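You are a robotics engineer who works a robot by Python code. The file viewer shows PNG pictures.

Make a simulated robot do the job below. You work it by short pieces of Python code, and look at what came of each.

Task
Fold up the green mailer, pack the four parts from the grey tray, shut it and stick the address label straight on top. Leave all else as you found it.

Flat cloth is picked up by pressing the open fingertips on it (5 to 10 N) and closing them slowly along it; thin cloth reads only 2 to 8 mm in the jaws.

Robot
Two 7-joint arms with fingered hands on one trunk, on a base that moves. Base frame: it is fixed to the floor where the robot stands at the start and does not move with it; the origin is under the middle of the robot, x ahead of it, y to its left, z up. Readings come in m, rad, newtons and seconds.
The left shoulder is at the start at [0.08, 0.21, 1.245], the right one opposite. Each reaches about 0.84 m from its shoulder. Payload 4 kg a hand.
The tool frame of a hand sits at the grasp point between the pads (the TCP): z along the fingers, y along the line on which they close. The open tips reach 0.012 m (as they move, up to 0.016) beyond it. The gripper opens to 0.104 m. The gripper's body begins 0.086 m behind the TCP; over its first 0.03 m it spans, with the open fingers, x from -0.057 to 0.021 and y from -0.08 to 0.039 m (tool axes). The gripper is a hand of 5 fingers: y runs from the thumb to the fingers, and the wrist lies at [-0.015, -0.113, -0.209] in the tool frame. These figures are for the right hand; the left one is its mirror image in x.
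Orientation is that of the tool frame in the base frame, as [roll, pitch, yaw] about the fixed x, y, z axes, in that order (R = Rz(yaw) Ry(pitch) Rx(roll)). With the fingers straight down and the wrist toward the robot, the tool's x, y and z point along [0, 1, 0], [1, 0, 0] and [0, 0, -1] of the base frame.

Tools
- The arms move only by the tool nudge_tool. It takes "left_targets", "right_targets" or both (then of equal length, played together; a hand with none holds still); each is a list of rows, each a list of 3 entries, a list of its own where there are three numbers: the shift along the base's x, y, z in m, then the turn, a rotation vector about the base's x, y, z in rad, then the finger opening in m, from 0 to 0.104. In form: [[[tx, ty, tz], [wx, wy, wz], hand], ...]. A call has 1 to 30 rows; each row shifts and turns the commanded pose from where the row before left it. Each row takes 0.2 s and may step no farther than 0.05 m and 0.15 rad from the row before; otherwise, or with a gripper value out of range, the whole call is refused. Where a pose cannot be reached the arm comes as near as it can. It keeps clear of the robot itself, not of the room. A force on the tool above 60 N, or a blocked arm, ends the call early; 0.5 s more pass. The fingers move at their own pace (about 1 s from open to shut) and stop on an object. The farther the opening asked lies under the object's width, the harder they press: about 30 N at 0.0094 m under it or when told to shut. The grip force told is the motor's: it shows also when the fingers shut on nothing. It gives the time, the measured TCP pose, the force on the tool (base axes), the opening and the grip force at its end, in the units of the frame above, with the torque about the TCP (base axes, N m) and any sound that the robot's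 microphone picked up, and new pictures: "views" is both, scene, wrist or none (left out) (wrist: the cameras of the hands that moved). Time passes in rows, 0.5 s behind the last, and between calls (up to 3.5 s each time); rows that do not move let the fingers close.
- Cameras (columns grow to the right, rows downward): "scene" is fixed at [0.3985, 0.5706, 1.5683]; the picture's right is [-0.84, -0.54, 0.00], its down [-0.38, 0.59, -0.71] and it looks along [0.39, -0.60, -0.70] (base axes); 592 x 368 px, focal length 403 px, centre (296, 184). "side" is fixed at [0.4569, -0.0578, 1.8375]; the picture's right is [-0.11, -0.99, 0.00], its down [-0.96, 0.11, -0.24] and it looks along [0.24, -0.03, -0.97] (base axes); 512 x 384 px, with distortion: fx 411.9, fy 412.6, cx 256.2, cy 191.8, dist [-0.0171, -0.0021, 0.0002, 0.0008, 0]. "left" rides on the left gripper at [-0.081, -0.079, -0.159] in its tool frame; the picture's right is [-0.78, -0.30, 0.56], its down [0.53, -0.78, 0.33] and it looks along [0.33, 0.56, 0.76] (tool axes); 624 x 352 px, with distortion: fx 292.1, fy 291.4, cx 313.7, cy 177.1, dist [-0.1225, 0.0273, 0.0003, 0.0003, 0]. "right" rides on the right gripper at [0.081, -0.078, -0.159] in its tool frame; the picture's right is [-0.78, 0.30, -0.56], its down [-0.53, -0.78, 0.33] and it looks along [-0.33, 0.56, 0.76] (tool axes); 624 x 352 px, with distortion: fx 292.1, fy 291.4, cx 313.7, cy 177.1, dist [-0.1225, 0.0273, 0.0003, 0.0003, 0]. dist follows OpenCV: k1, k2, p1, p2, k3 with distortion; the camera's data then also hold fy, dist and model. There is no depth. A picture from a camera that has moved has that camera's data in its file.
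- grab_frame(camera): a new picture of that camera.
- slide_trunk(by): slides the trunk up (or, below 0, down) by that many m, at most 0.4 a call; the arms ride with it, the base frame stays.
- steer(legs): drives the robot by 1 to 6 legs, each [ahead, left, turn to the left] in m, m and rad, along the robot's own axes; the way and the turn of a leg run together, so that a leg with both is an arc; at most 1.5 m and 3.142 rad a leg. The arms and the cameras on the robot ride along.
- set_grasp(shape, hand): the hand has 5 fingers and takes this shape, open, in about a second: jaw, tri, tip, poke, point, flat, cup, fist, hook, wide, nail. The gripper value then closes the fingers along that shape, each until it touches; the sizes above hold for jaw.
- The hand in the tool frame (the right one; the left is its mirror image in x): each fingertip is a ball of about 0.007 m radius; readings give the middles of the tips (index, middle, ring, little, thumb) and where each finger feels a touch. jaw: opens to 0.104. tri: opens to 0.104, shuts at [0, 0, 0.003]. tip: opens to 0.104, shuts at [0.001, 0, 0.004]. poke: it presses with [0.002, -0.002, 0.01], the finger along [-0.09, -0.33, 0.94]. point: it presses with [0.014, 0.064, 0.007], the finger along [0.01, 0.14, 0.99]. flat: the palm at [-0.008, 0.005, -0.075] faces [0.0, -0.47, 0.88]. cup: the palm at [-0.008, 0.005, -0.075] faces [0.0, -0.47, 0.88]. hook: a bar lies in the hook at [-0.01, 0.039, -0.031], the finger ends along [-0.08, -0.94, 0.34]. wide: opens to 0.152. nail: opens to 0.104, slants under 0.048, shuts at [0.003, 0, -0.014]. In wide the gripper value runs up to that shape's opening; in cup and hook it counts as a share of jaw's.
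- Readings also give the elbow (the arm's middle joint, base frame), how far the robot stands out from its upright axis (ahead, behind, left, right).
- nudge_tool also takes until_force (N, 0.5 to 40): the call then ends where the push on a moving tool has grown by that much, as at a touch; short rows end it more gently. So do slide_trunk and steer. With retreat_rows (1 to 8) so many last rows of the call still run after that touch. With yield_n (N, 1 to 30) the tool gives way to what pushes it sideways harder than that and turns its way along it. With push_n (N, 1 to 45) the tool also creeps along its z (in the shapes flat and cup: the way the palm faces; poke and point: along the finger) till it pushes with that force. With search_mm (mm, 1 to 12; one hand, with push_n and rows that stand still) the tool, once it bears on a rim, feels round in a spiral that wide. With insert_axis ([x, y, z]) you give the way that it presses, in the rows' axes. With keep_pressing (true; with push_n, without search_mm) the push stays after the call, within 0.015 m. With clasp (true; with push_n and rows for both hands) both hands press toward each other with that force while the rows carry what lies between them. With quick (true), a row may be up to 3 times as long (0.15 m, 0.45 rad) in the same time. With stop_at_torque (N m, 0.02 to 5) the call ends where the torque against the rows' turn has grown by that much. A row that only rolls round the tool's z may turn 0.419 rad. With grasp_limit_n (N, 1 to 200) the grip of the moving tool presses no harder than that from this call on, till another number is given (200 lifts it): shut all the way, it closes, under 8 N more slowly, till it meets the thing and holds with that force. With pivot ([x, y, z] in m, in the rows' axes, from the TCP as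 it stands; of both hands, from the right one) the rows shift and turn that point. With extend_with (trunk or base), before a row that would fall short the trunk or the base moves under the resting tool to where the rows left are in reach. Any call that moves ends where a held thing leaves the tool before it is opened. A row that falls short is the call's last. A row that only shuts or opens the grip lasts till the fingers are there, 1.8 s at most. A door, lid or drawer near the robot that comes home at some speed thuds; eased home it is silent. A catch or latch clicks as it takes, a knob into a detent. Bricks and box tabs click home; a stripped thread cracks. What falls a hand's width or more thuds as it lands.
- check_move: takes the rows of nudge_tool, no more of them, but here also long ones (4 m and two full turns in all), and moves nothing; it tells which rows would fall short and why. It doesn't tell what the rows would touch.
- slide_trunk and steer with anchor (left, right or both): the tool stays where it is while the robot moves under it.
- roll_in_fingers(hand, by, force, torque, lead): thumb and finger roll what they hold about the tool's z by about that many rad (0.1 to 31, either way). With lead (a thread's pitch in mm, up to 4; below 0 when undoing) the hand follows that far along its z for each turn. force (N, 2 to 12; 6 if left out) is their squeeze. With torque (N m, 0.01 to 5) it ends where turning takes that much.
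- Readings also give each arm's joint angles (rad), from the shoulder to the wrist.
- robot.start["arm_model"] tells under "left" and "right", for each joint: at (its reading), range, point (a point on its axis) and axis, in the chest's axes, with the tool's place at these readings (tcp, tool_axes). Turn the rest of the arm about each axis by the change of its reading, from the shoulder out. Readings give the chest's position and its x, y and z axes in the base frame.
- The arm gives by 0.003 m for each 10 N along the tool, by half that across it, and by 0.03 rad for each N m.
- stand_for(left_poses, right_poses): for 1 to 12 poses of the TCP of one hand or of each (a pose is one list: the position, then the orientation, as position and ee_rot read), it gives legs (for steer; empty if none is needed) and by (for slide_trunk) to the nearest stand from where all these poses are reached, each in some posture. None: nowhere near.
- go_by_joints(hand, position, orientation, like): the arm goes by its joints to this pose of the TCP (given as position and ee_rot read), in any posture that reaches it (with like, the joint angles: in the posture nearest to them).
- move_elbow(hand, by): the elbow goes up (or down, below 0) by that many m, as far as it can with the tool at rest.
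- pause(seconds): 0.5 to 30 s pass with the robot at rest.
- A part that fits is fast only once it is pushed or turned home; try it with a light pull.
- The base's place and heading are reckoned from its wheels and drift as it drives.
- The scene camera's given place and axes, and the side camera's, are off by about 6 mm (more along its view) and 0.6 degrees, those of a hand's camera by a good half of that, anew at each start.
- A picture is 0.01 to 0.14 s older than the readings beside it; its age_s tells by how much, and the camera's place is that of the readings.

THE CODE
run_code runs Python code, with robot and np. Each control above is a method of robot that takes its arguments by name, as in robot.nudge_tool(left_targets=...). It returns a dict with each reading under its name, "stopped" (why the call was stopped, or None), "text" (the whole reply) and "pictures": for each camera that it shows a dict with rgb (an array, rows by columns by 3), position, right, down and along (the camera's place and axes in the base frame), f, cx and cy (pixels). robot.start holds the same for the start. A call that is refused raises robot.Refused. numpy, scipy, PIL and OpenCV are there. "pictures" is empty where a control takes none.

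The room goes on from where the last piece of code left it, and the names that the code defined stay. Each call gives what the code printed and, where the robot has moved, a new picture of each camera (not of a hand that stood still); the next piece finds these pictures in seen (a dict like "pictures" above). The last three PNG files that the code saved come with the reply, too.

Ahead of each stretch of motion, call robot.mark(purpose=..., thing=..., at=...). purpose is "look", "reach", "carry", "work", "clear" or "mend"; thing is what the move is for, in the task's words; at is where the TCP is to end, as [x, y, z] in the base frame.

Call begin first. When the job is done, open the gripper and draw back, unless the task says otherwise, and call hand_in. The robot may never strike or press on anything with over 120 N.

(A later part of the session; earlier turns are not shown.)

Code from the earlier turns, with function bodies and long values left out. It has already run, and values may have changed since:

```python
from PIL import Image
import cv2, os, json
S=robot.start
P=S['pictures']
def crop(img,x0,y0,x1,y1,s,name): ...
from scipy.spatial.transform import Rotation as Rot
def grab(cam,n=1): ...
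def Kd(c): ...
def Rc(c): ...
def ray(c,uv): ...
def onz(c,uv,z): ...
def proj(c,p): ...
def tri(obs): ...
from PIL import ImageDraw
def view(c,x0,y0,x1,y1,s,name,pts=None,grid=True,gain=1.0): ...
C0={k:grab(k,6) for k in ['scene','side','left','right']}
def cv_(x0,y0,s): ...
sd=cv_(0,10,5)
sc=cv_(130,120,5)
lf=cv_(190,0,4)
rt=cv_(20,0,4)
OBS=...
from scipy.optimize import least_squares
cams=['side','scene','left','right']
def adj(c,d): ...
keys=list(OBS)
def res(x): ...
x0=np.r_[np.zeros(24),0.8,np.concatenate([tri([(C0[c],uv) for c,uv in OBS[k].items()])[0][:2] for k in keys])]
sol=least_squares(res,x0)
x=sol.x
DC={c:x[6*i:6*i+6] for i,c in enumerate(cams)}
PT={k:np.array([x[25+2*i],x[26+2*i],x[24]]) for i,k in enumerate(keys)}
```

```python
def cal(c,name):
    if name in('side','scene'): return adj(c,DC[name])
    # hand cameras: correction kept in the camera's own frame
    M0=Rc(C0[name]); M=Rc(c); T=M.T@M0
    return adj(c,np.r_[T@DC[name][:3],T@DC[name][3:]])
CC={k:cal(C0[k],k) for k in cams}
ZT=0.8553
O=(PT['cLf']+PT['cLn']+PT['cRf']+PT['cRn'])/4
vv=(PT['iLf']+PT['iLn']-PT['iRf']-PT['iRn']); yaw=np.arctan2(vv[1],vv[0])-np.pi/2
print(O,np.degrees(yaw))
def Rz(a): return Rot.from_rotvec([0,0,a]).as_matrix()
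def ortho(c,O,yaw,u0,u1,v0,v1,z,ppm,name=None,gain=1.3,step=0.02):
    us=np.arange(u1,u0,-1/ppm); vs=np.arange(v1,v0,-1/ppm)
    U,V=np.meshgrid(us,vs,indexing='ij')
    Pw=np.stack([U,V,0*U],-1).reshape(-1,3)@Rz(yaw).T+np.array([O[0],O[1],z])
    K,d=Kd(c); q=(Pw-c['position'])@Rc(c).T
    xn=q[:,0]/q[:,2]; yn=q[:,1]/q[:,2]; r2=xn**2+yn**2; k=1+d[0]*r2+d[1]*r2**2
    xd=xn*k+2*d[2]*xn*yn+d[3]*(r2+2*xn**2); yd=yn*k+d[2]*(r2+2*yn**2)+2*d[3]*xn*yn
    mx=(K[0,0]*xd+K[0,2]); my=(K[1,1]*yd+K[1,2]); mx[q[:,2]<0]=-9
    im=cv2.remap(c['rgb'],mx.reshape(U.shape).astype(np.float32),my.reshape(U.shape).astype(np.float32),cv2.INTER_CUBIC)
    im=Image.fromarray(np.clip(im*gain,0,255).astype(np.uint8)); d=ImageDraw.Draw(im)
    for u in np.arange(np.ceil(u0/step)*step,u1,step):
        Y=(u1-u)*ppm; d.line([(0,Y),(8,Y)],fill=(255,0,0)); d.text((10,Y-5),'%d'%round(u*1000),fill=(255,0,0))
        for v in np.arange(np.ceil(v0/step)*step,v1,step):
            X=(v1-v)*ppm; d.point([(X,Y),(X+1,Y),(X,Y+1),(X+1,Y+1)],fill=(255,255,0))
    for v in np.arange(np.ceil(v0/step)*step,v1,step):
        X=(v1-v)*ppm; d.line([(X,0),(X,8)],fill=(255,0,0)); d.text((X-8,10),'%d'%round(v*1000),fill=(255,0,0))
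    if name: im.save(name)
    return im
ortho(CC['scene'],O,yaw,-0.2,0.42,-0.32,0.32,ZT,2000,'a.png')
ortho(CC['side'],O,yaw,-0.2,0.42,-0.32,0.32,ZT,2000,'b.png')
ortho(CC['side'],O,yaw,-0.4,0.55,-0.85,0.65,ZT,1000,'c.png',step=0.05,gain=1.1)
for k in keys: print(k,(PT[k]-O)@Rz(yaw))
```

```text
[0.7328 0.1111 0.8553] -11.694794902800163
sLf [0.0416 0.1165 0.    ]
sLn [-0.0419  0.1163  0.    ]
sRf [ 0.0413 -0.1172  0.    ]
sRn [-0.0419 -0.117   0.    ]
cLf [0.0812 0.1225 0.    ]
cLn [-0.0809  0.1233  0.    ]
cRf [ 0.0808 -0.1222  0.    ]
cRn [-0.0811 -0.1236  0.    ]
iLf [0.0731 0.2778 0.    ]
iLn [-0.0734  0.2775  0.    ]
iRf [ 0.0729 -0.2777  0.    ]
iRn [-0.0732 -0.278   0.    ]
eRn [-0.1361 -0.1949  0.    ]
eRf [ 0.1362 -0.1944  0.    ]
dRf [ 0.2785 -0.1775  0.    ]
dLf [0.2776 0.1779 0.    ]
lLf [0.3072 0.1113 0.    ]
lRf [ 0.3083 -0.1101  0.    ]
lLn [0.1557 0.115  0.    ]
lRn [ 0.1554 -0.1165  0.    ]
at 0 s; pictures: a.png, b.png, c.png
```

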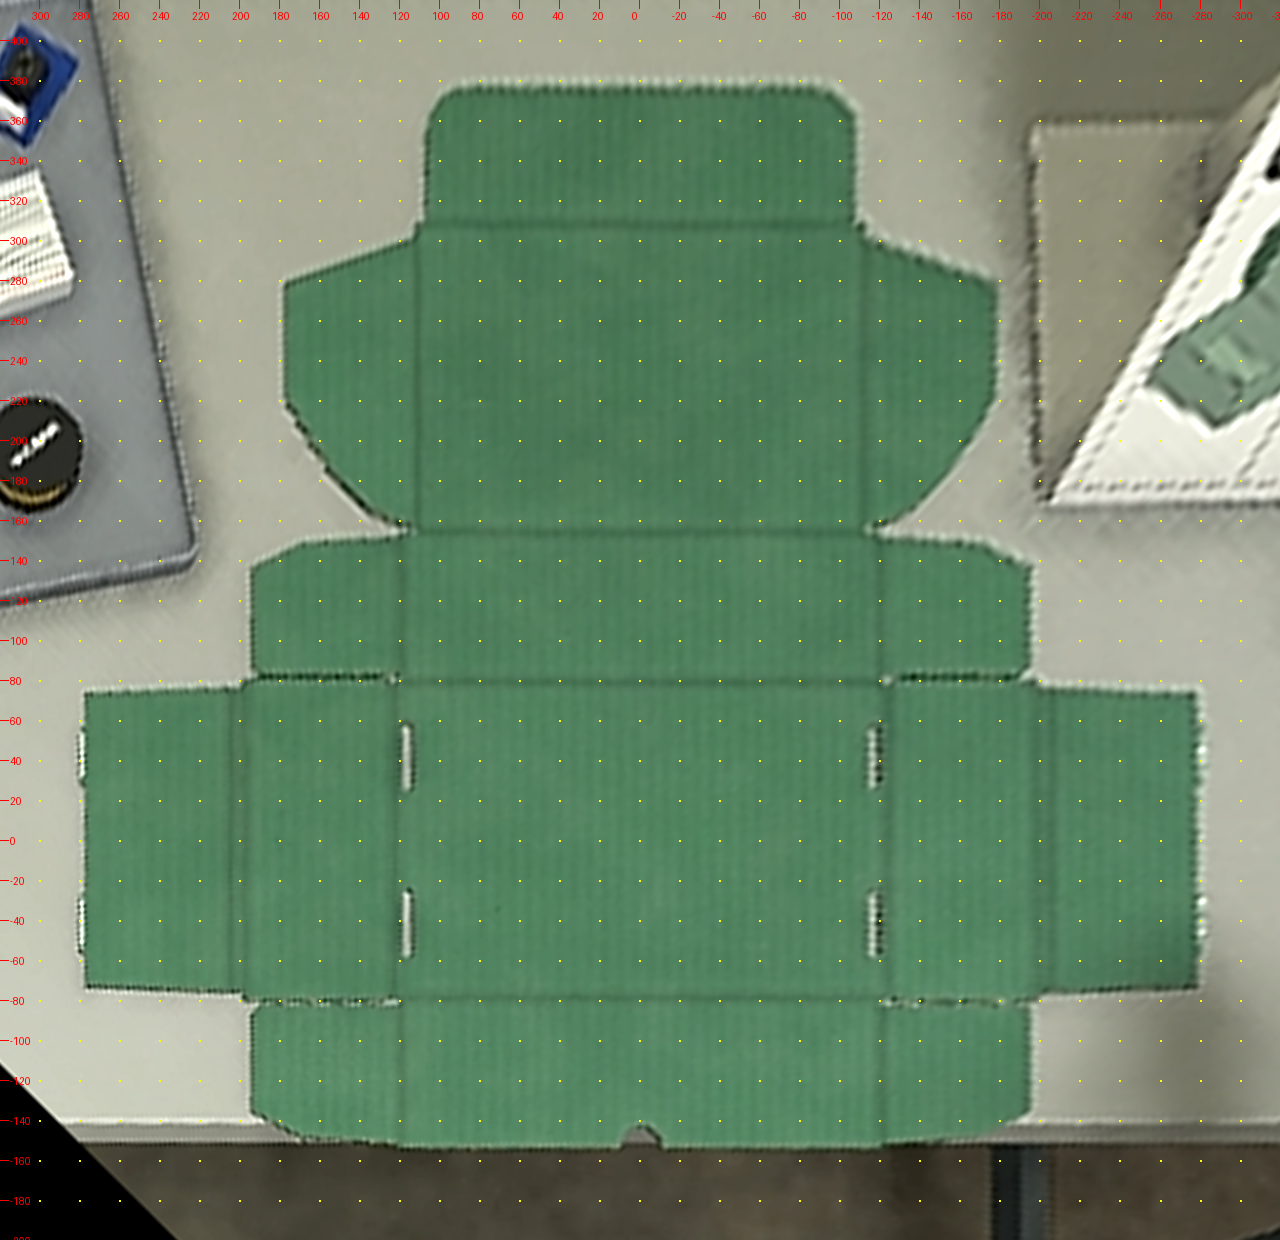

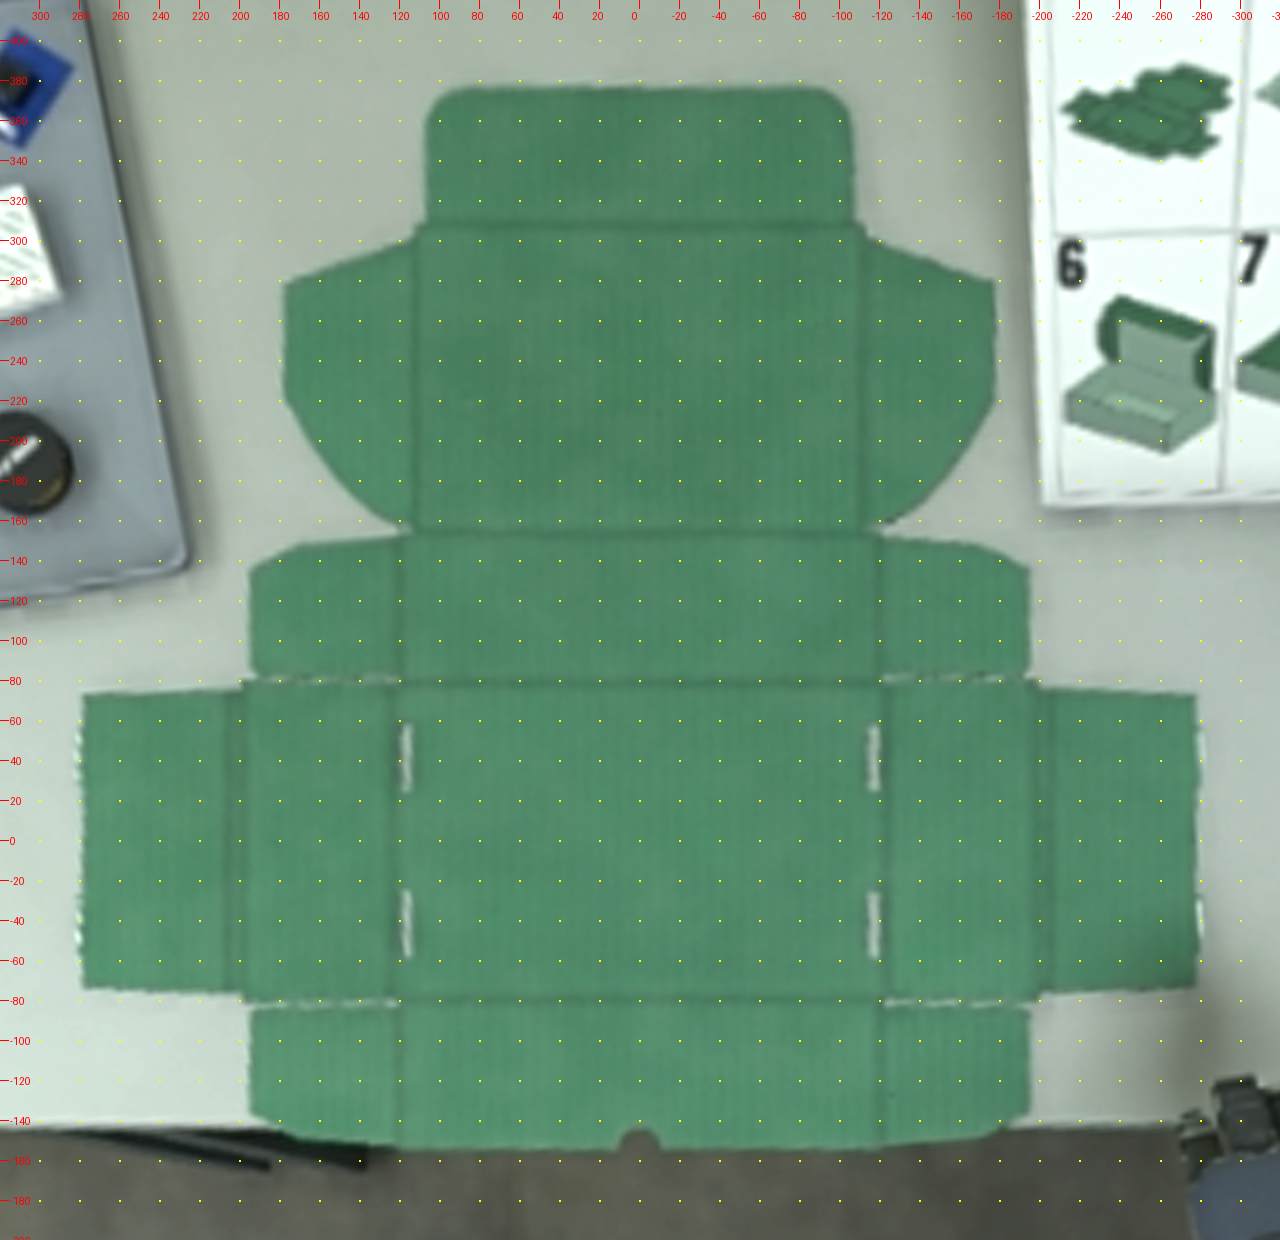

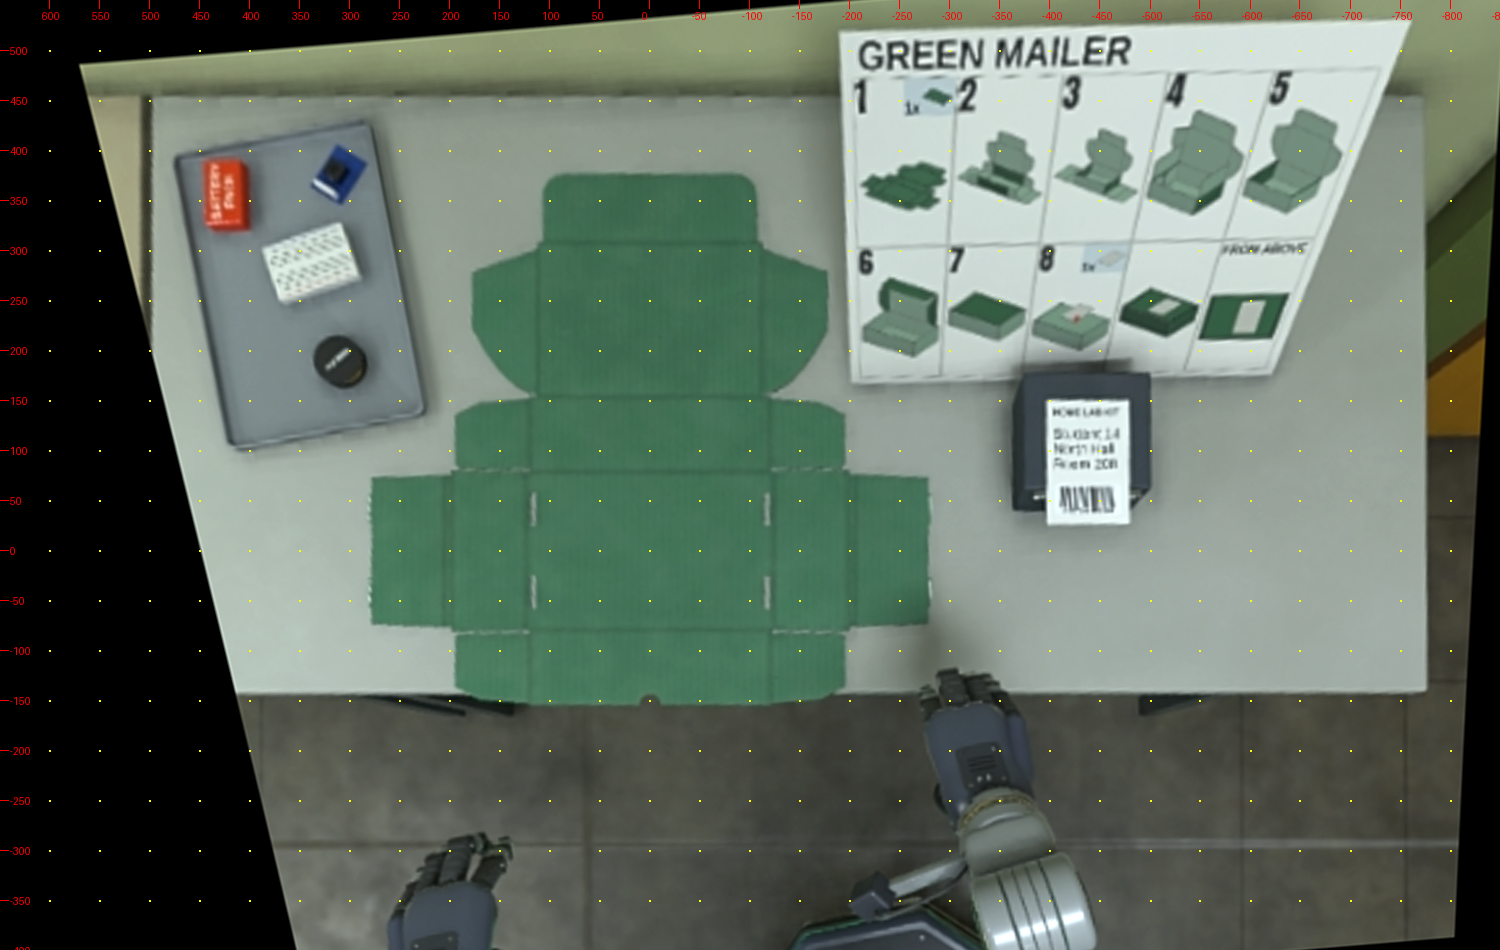

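```python
view(C0['scene'],340,40,592,368,4,'a.png',gain=1.8)
view(C0['left'],0,0,624,352,2.5,'b.png',gain=1.8)
view(C0['right'],0,0,624,352,2.5,'c.png',gain=1.8)
print(S['text'])
print([m for m in dir(robot) if not m.startswith('_')])
```

```text
clock: 0.0
left_position: [0.4116, 0.2545, 1.0295]
left_ee_rot: [-3.14, 0.0, 1.57]
left_contact_force: [0.3, 0.2, 0.2]
left_torque: [0.01, 0.01, -0.01]
left_finger_gap: 0.1035
left_finger_force: 0.1
left_shape: jaw
left_fingertips: [[-0.0062, 0.0584, 0.0022], [0.0105, 0.0592, 0.0041], [0.0278, 0.0605, -0.0004], [0.0425, 0.0575, -0.0189], [-0.0003, -0.0588, 0.002]]
left_joint angles: [0.506, 0.436, -0.269, 2.246, 0.274, -2.011, -0.023]
left_elbow: [0.1723, 0.2655, 0.9632]
right_position: [0.4668, -0.1252, 0.9879]
right_ee_rot: [-3.14, -0.001, 1.571]
right_contact_force: [0.6, -0.1, -0.1]
right_torque: [0.01, 0.0, -0.03]
right_finger_gap: 0.1035
right_finger_force: 0.0
right_shape: jaw
right_fingertips: [[0.0063, 0.0584, 0.0023], [-0.0109, 0.0591, 0.0039], [-0.0278, 0.0594, 0.0008], [-0.0435, 0.0564, -0.0199], [0.0005, -0.0589, 0.0015]]
right_joint angles: [-0.354, 0.394, 0.124, 2.028, -0.187, -1.778, 0.126]
right_elbow: [0.168, -0.1752, 0.9618]
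trunk travel left (down, up): [-0.62, 0.22]
robot x, y, heading: [0.0022, -0.0016, -0.004]
stands out: [0.543, 0.27, 0.326, 0.292]
chest position: [0.0016, -0.0006, 1.2437]
chest axes: [[1.0, 0.0, -0.0021], [0.0, 1.0, -0.0004], [0.0021, 0.0004, 1.0]]
['Refused', 'start']
at 0 s; pictures: a.png, b.png, c.png
```

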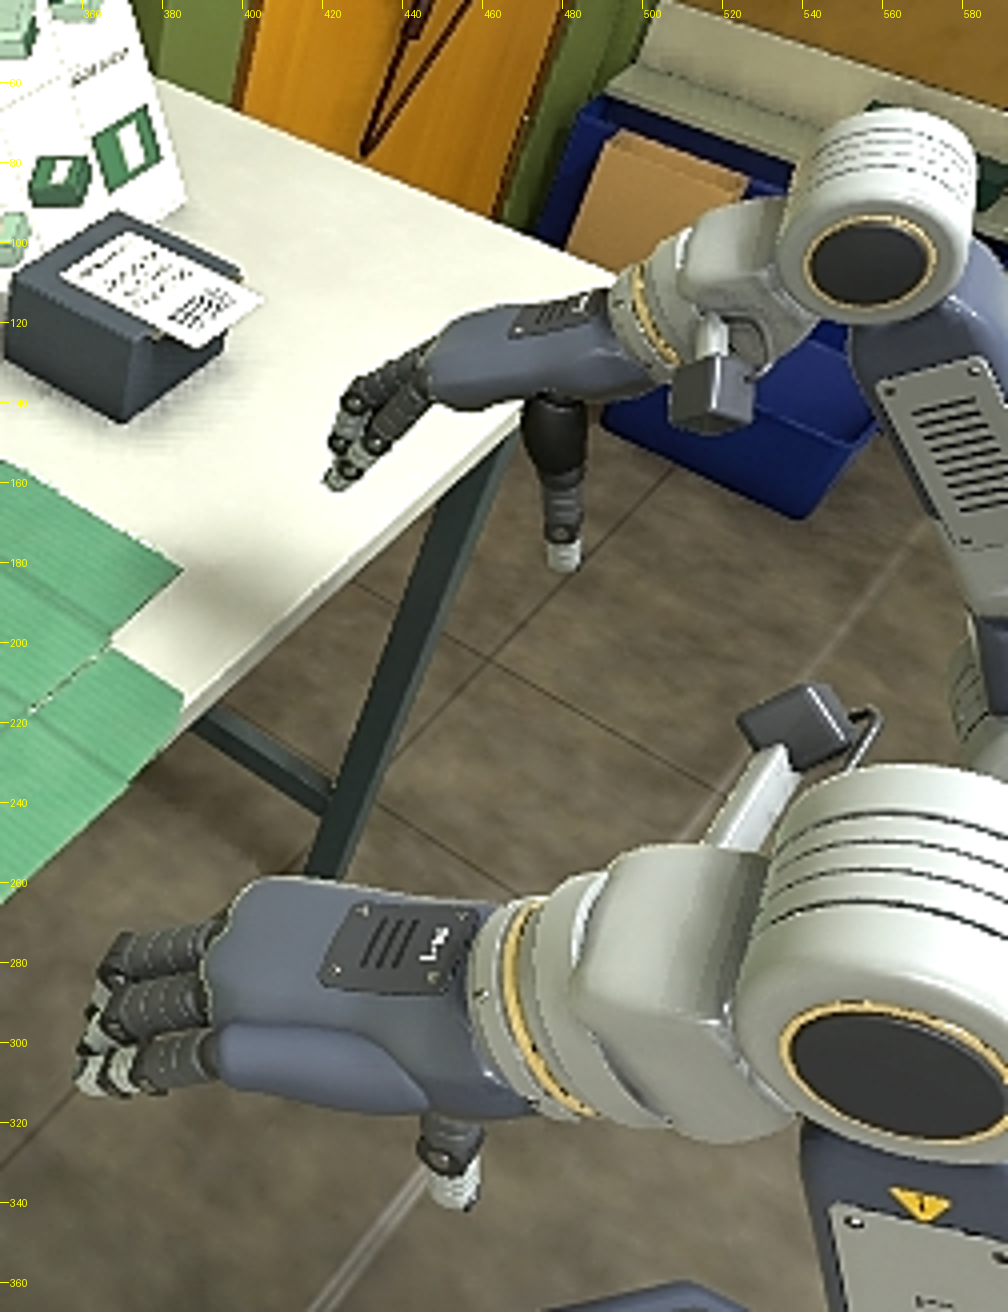

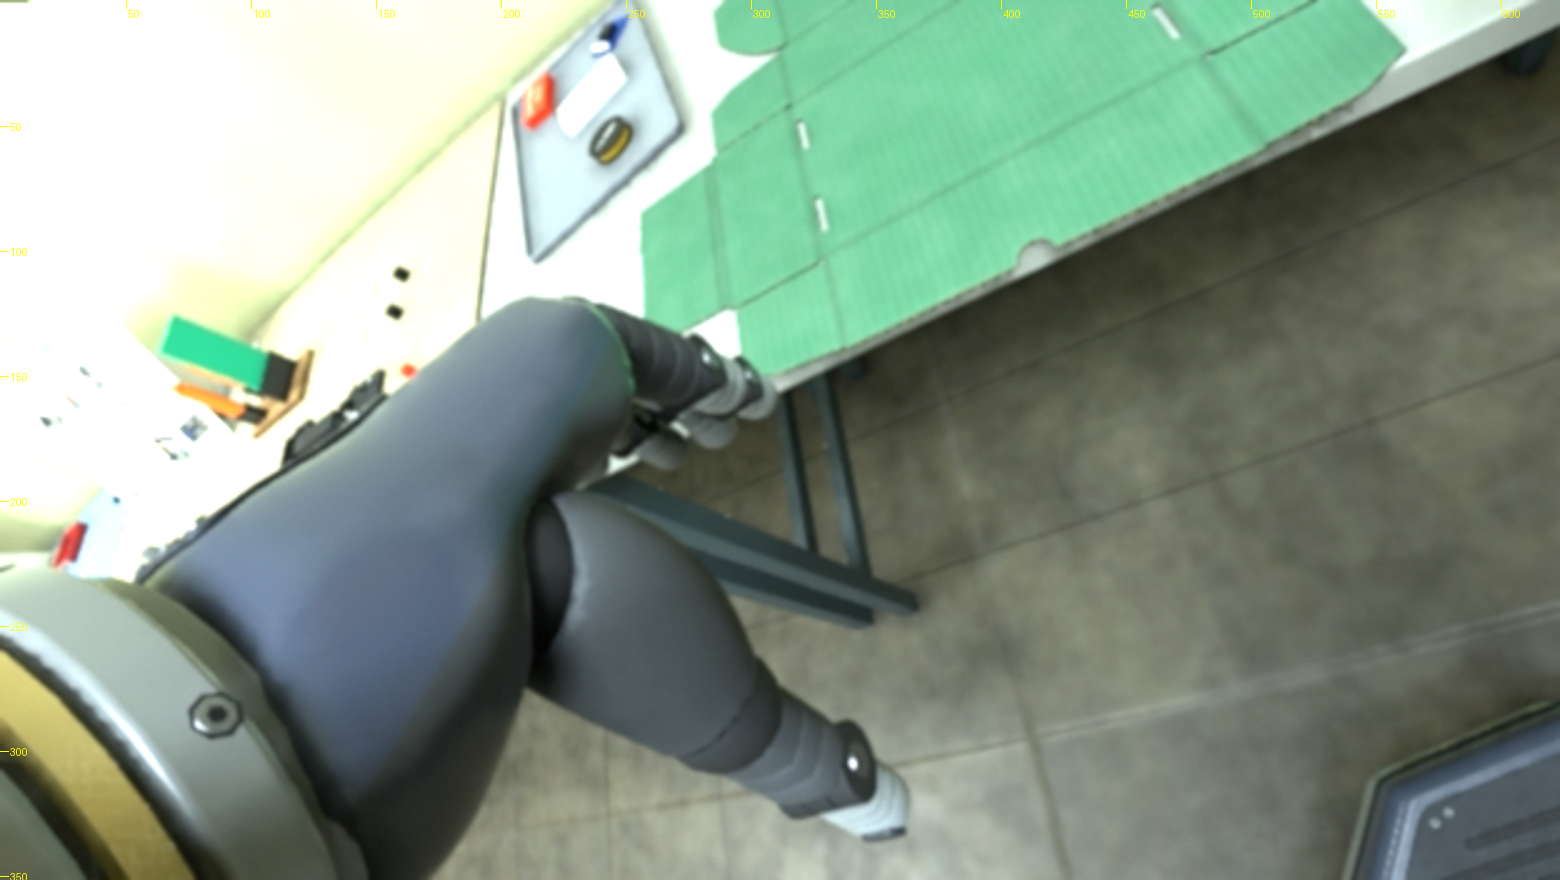

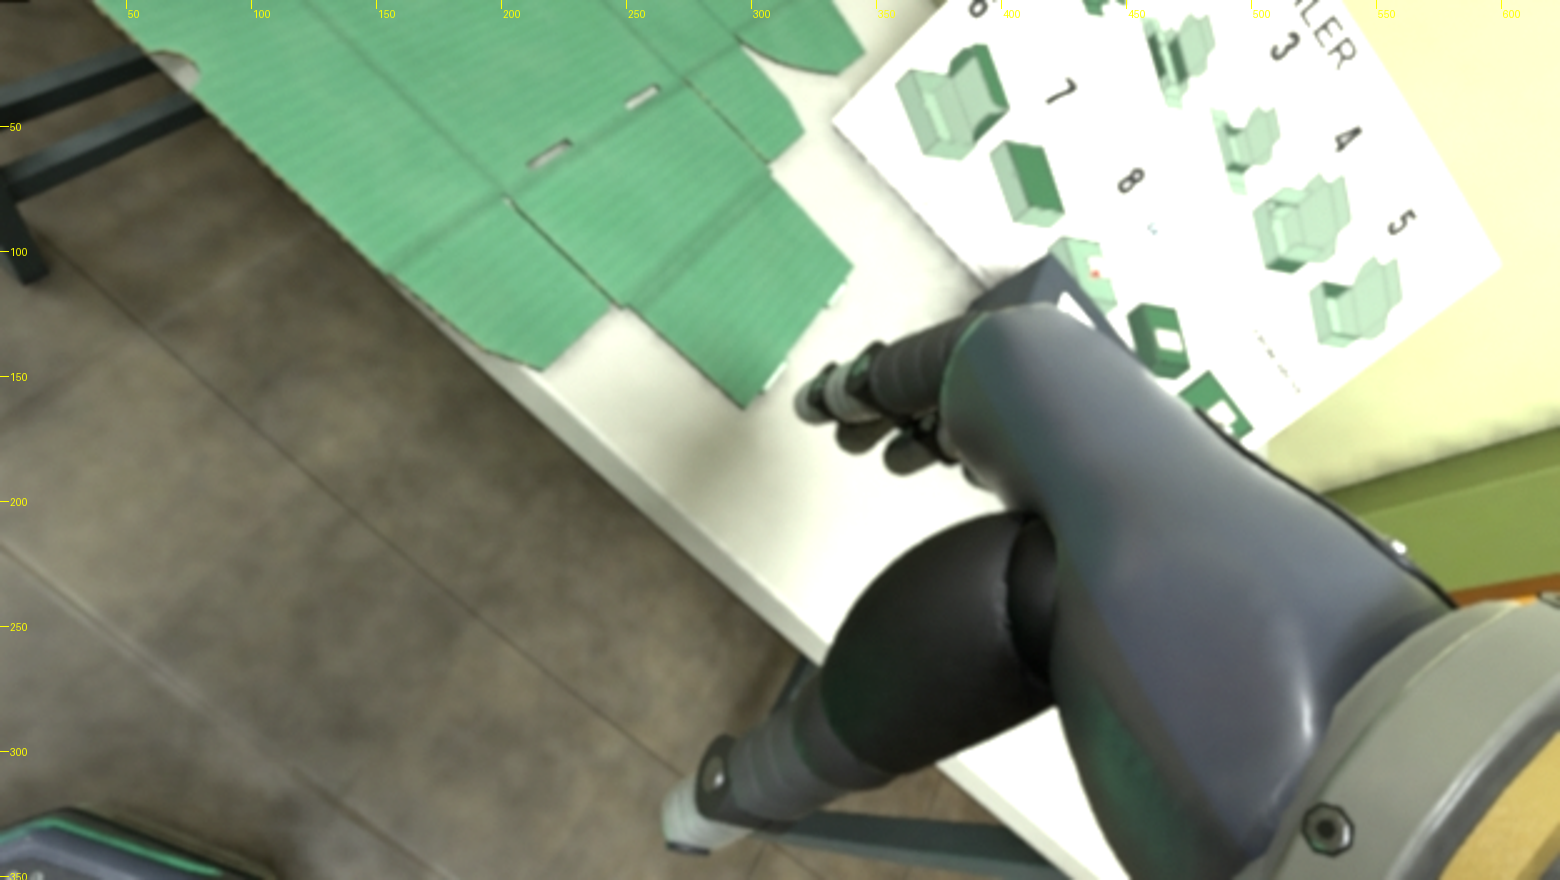

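```python
def toB(p): return (np.asarray(p)-O)@Rz(yaw)
l2=cv_(0,0,2.5)
print('left leg foot',toB(onz(CC['left'],l2(915,605),0)),toB(onz(CC['right'],l2(35,280),0)))
print('base corner',tri([(CC['left'],l2(1375,775)),(CC['side'],(219,353))]), tri([(CC['right'],l2(70,808)),(CC['side'],(219,353))]), tri([(CC['right'],l2(70,808)),(CC['left'],l2(1375,775))]))
for z in (0.2,0.3,0.4): print(z,onz(CC['side'],(219,353),z),onz(CC['side'],(275,349),z),onz(CC['left'],l2(1375,775),z),onz(CC['right'],l2(70,808),z))
view(C0['side'],310,115,400,205,12,'a.png',gain=1.3)
view(C0['scene'],330,80,420,160,12,'b.png',gain=1.3)
view(C0['side'],170,230,380,384,6,'c.png',gain=1.6)
AM=S['arm_model']
def fk(h,q,chest=None,full=False):
    m=AM[h]; R=np.eye(3); t=np.zeros(3); pts=[];axs=[]
    for i in range(7):
        a=R@np.array(m['axis'][i]); p=R@np.array(m['point'][i])+t; a/=np.linalg.norm(a)
        pts.append(p);axs.append(a)
        Ri=Rot.from_rotvec(a*(q[i]-m['at'][i])).as_matrix()
        R=Ri@R; t=Ri@(t-p)+p
    tcp=R@np.array(m['tcp'])+t; Rt=R@np.array(m['tool_axes']).T
    if full: return tcp,Rt,np.array(pts),np.array(axs)
    return tcp,Rt
print(fk('right',S['right_joint angles']))
```

```text
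left leg foot [-0.0787  0.4524 -0.8553] [-0.0815  0.4448 -0.8553]
base corner (array([0.2581, 0.1071, 0.2326]), [3.0, 1.8]) (array([ 0.202 ,  0.1468, -0.1746]), [0.3, 0.2]) (array([0.2533, 0.1019, 0.1475]), [2.3, 2.2])
0.2 [0.248  0.1086 0.2   ] [ 0.2386 -0.1018  0.2   ] [0.2618 0.1069 0.2   ] [0.2561 0.0927 0.2   ]
0.3 [0.2605 0.0984 0.3   ] [ 0.2517 -0.0991  0.3   ] [0.2689 0.1135 0.3   ] [0.2703 0.0782 0.3   ]
0.4 [0.273  0.0883 0.4   ] [ 0.2648 -0.0964  0.4   ] [0.276  0.1201 0.4   ] [0.2845 0.0637 0.4   ]
(array([ 0.4625, -0.1273, -0.2546]), array([[ 0.0017,  1.    ,  0.0036],
       [ 1.    , -0.0016,  0.0001],
       [ 0.0001,  0.0036, -1.    ]]))
at 0 s; pictures: a.png, b.png, c.png
```

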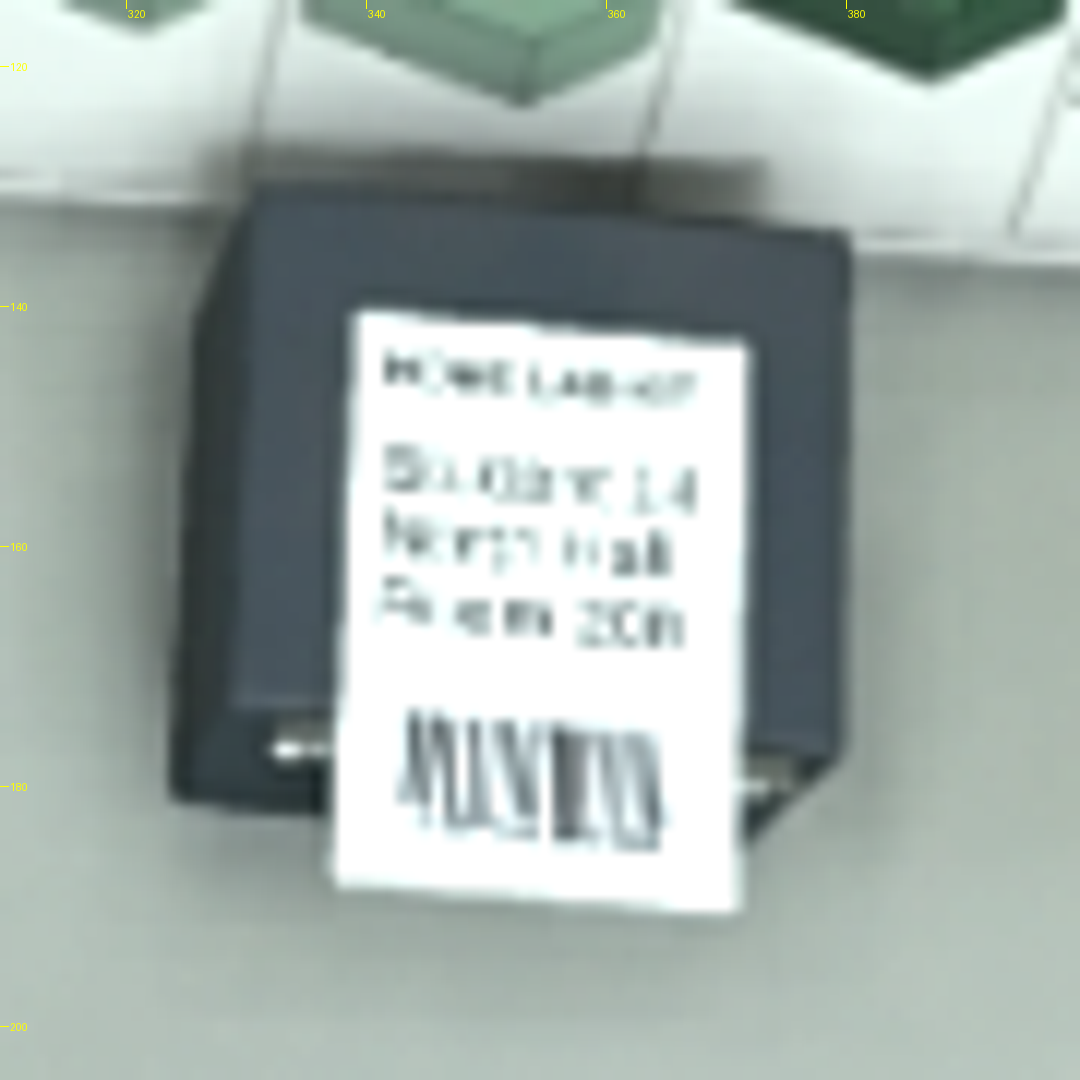

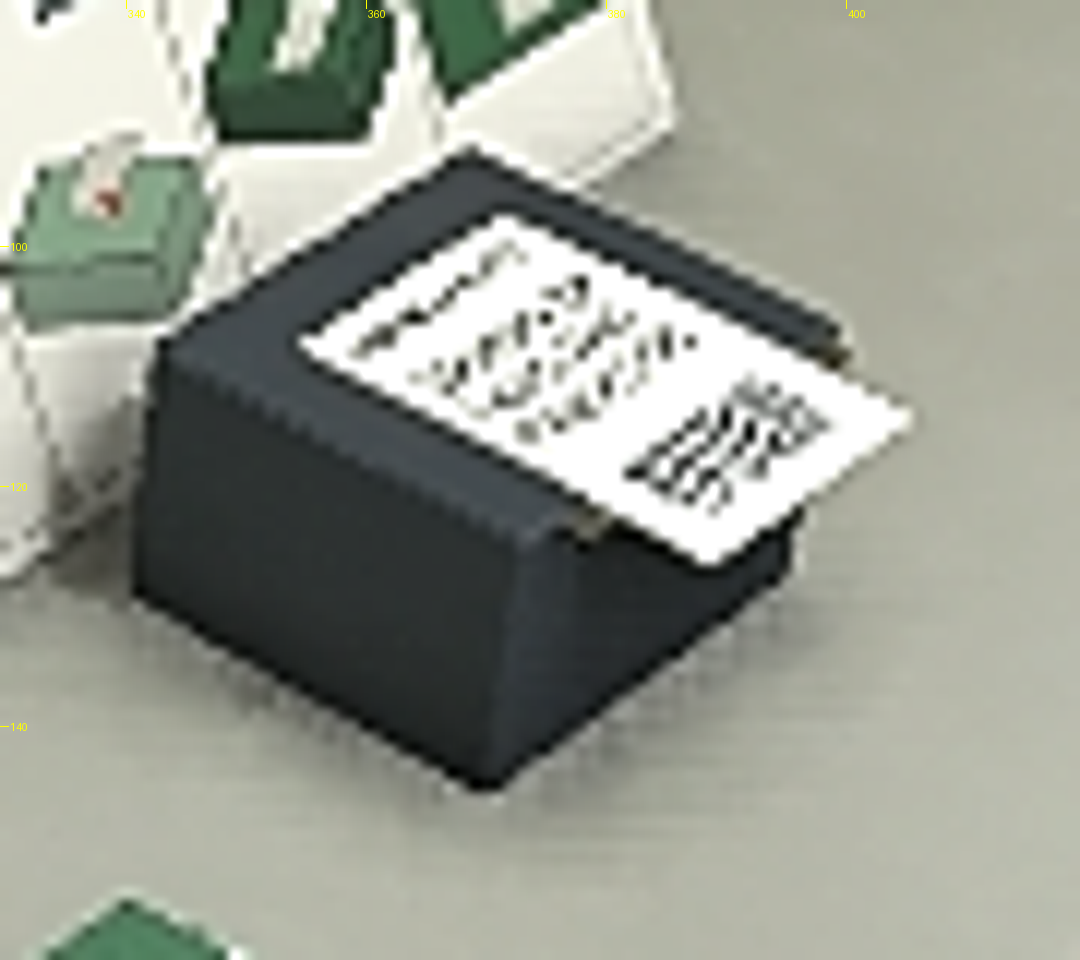

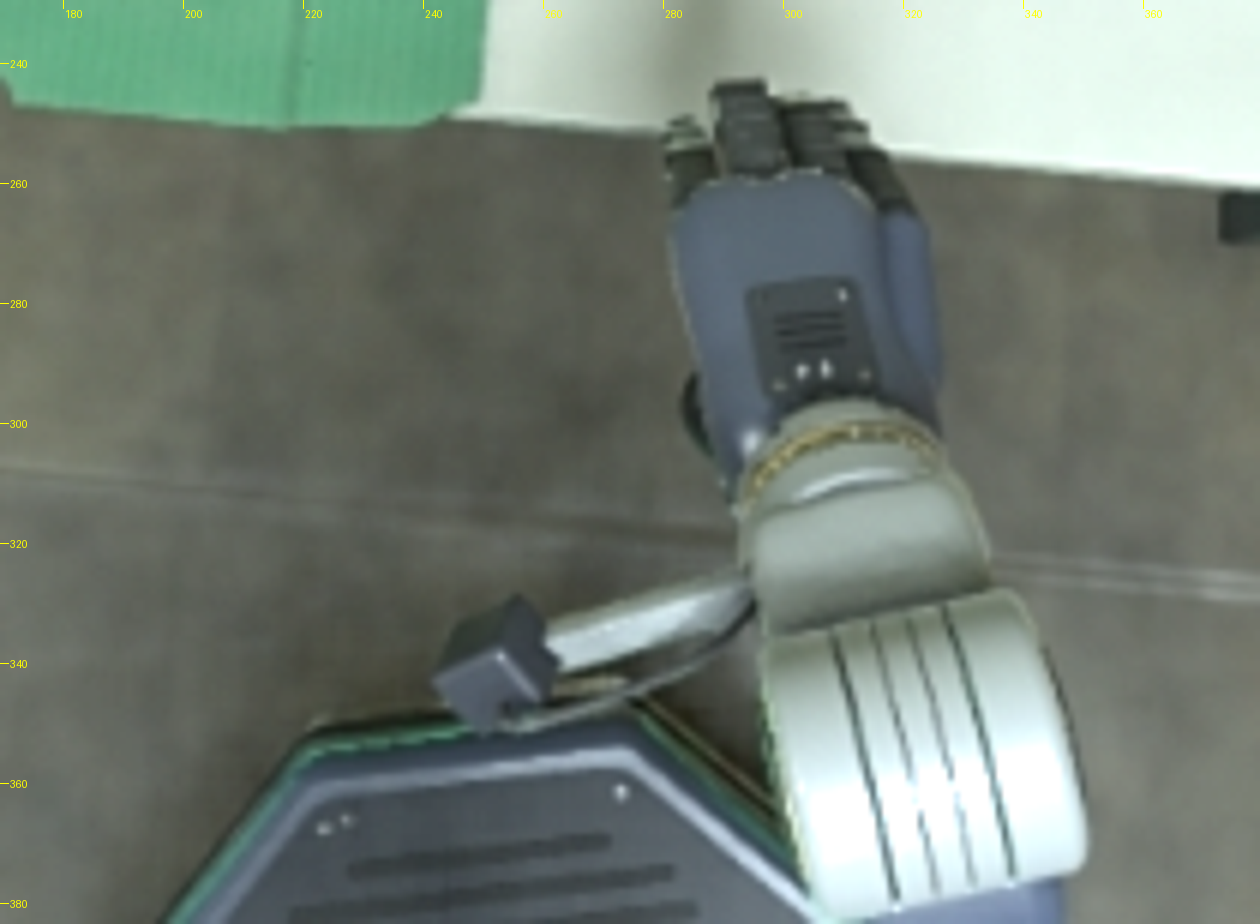

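```python
a=cv_(310,115,12); b=cv_(330,80,12)
LAB={}
for k,(p,q) in dict(fl=((354,311),(297,343)),fr=((749,345),(505,213)),nl=((333,885),(710,568)),nr=((741,913),(916,412)),pl=((235,700),(520,535)),pr=((845,750),(842,325))).items():
    X,e=tri([(CC['side'],a(*p)),(CC['scene'],b(*q))]); LAB[k]=X; print(k,X,toB(X),e)
robot.mark(purpose='reach',thing='green mailer',at=list(S['right_position']))
r=robot.set_grasp(shape='flat',hand='right')
print(r['text'])
```

```text
fl [ 0.7739 -0.288   0.9291] [ 0.1212 -0.3825  0.0739] [0.0, 0.0]
fr [ 0.7586 -0.3638  0.9281] [ 0.1215 -0.4599  0.0728] [0.0, 0.0]
nl [ 0.6614 -0.2661  0.9261] [ 0.0065 -0.3839  0.0709] [0.2, 0.2]
nr [ 0.6463 -0.3418  0.9284] [ 0.007  -0.461   0.0731] [0.0, 0.0]
pl [ 0.7   -0.253  0.927] [ 0.0416 -0.3632  0.0717] [0.4, 0.4]
pr [ 0.6756 -0.3683  0.9258] [ 0.0411 -0.481   0.0705] [0.3, 0.3]
clock: 0.9
left_position: [0.4118, 0.2544, 1.0299]
left_ee_rot: [-3.14, 0.001, 1.57]
left_contact_force: [0.2, 0.5, -0.8]
left_torque: [0.02, 0.0, 0.01]
left_finger_gap: 0.1035
left_finger_force: 0.0
left_shape: jaw
left_fingertips: [[-0.0062, 0.0584, 0.0022], [0.0105, 0.0592, 0.0041], [0.0278, 0.0605, -0.0004], [0.0425, 0.0575, -0.0189], [-0.0003, -0.0588, 0.002]]
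left_joint angles: [0.506, 0.44, -0.269, 2.244, 0.276, -2.014, -0.021]
left_elbow: [0.1743, 0.2685, 0.9645]
right_position: [0.4671, -0.1254, 0.9877]
right_ee_rot: [-3.14, -0.001, 1.571]
right_contact_force: [-0.6, 0.9, -0.1]
right_torque: [0.05, 0.02, -0.01]
right_finger_gap: 0.0
right_finger_force: 0.0
right_shape: flat
right_fingertips: [[0.0113, 0.0937, -0.0206], [-0.0112, 0.1044, -0.0183], [-0.0324, 0.0944, -0.0206], [-0.0529, 0.0726, -0.0321], [0.0496, 0.0516, -0.0453]]
right_joint angles: [-0.354, 0.396, 0.124, 2.026, -0.187, -1.778, 0.126]
right_elbow: [0.168, -0.1752, 0.9618]
trunk travel left (down, up): [-0.62, 0.22]
robot x, y, heading: [0.0022, -0.0016, -0.004]
stands out: [0.582, 0.27, 0.327, 0.292]
chest position: [0.0016, -0.0006, 1.2437]
chest axes: [[1.0, 0.0, -0.0021], [0.0, 1.0, -0.0005], [0.0021, 0.0005, 1.0]]
at 1 s; pictures: scene, right, side
```

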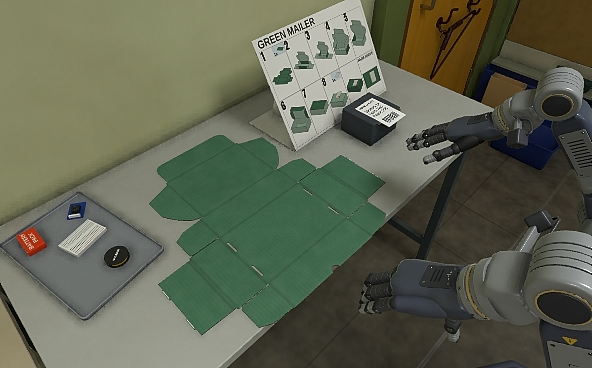

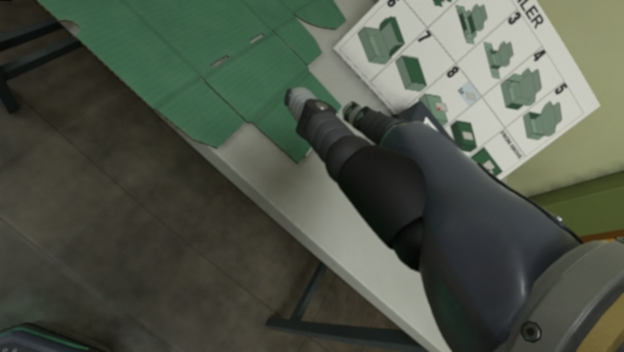

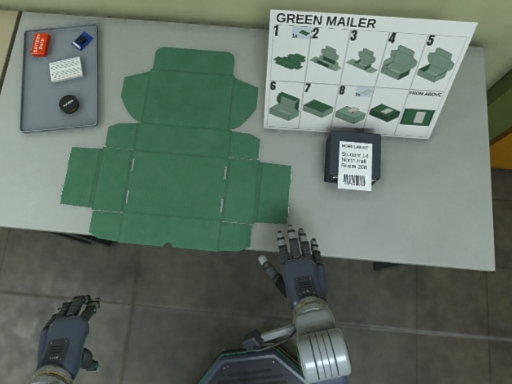

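```python
G=lambda cam,n=4: cal(grab(cam,n),cam)
cs,cd,cr=G('scene'),G('side'),G('right')
def pose(r,h): return np.array(r[h+'_position']),Rot.from_euler('xyz',r[h+'_ee_rot']).as_matrix()
def tipsW(r,h):
    p,R=pose(r,h); return p+np.array(r[h+'_fingertips'])@R.T
T=tipsW(r,'right'); p,R=pose(r,'right')
extra=p+np.array([[-0.015,-0.113,-0.209],[0.081,-0.078,-0.159],[-0.008,0.005,-0.075]])@R.T
view(cs,395,60,592,190,8,'a.png',pts=np.r_[T,extra],gain=1.8)
view(cd,230,215,370,384,8,'b.png',pts=np.r_[T,extra],gain=1.5)
view(cr,250,50,624,352,4,'c.png',pts=T,gain=1.3)
```

```text
at 1 s; pictures: a.png, b.png, c.png
```

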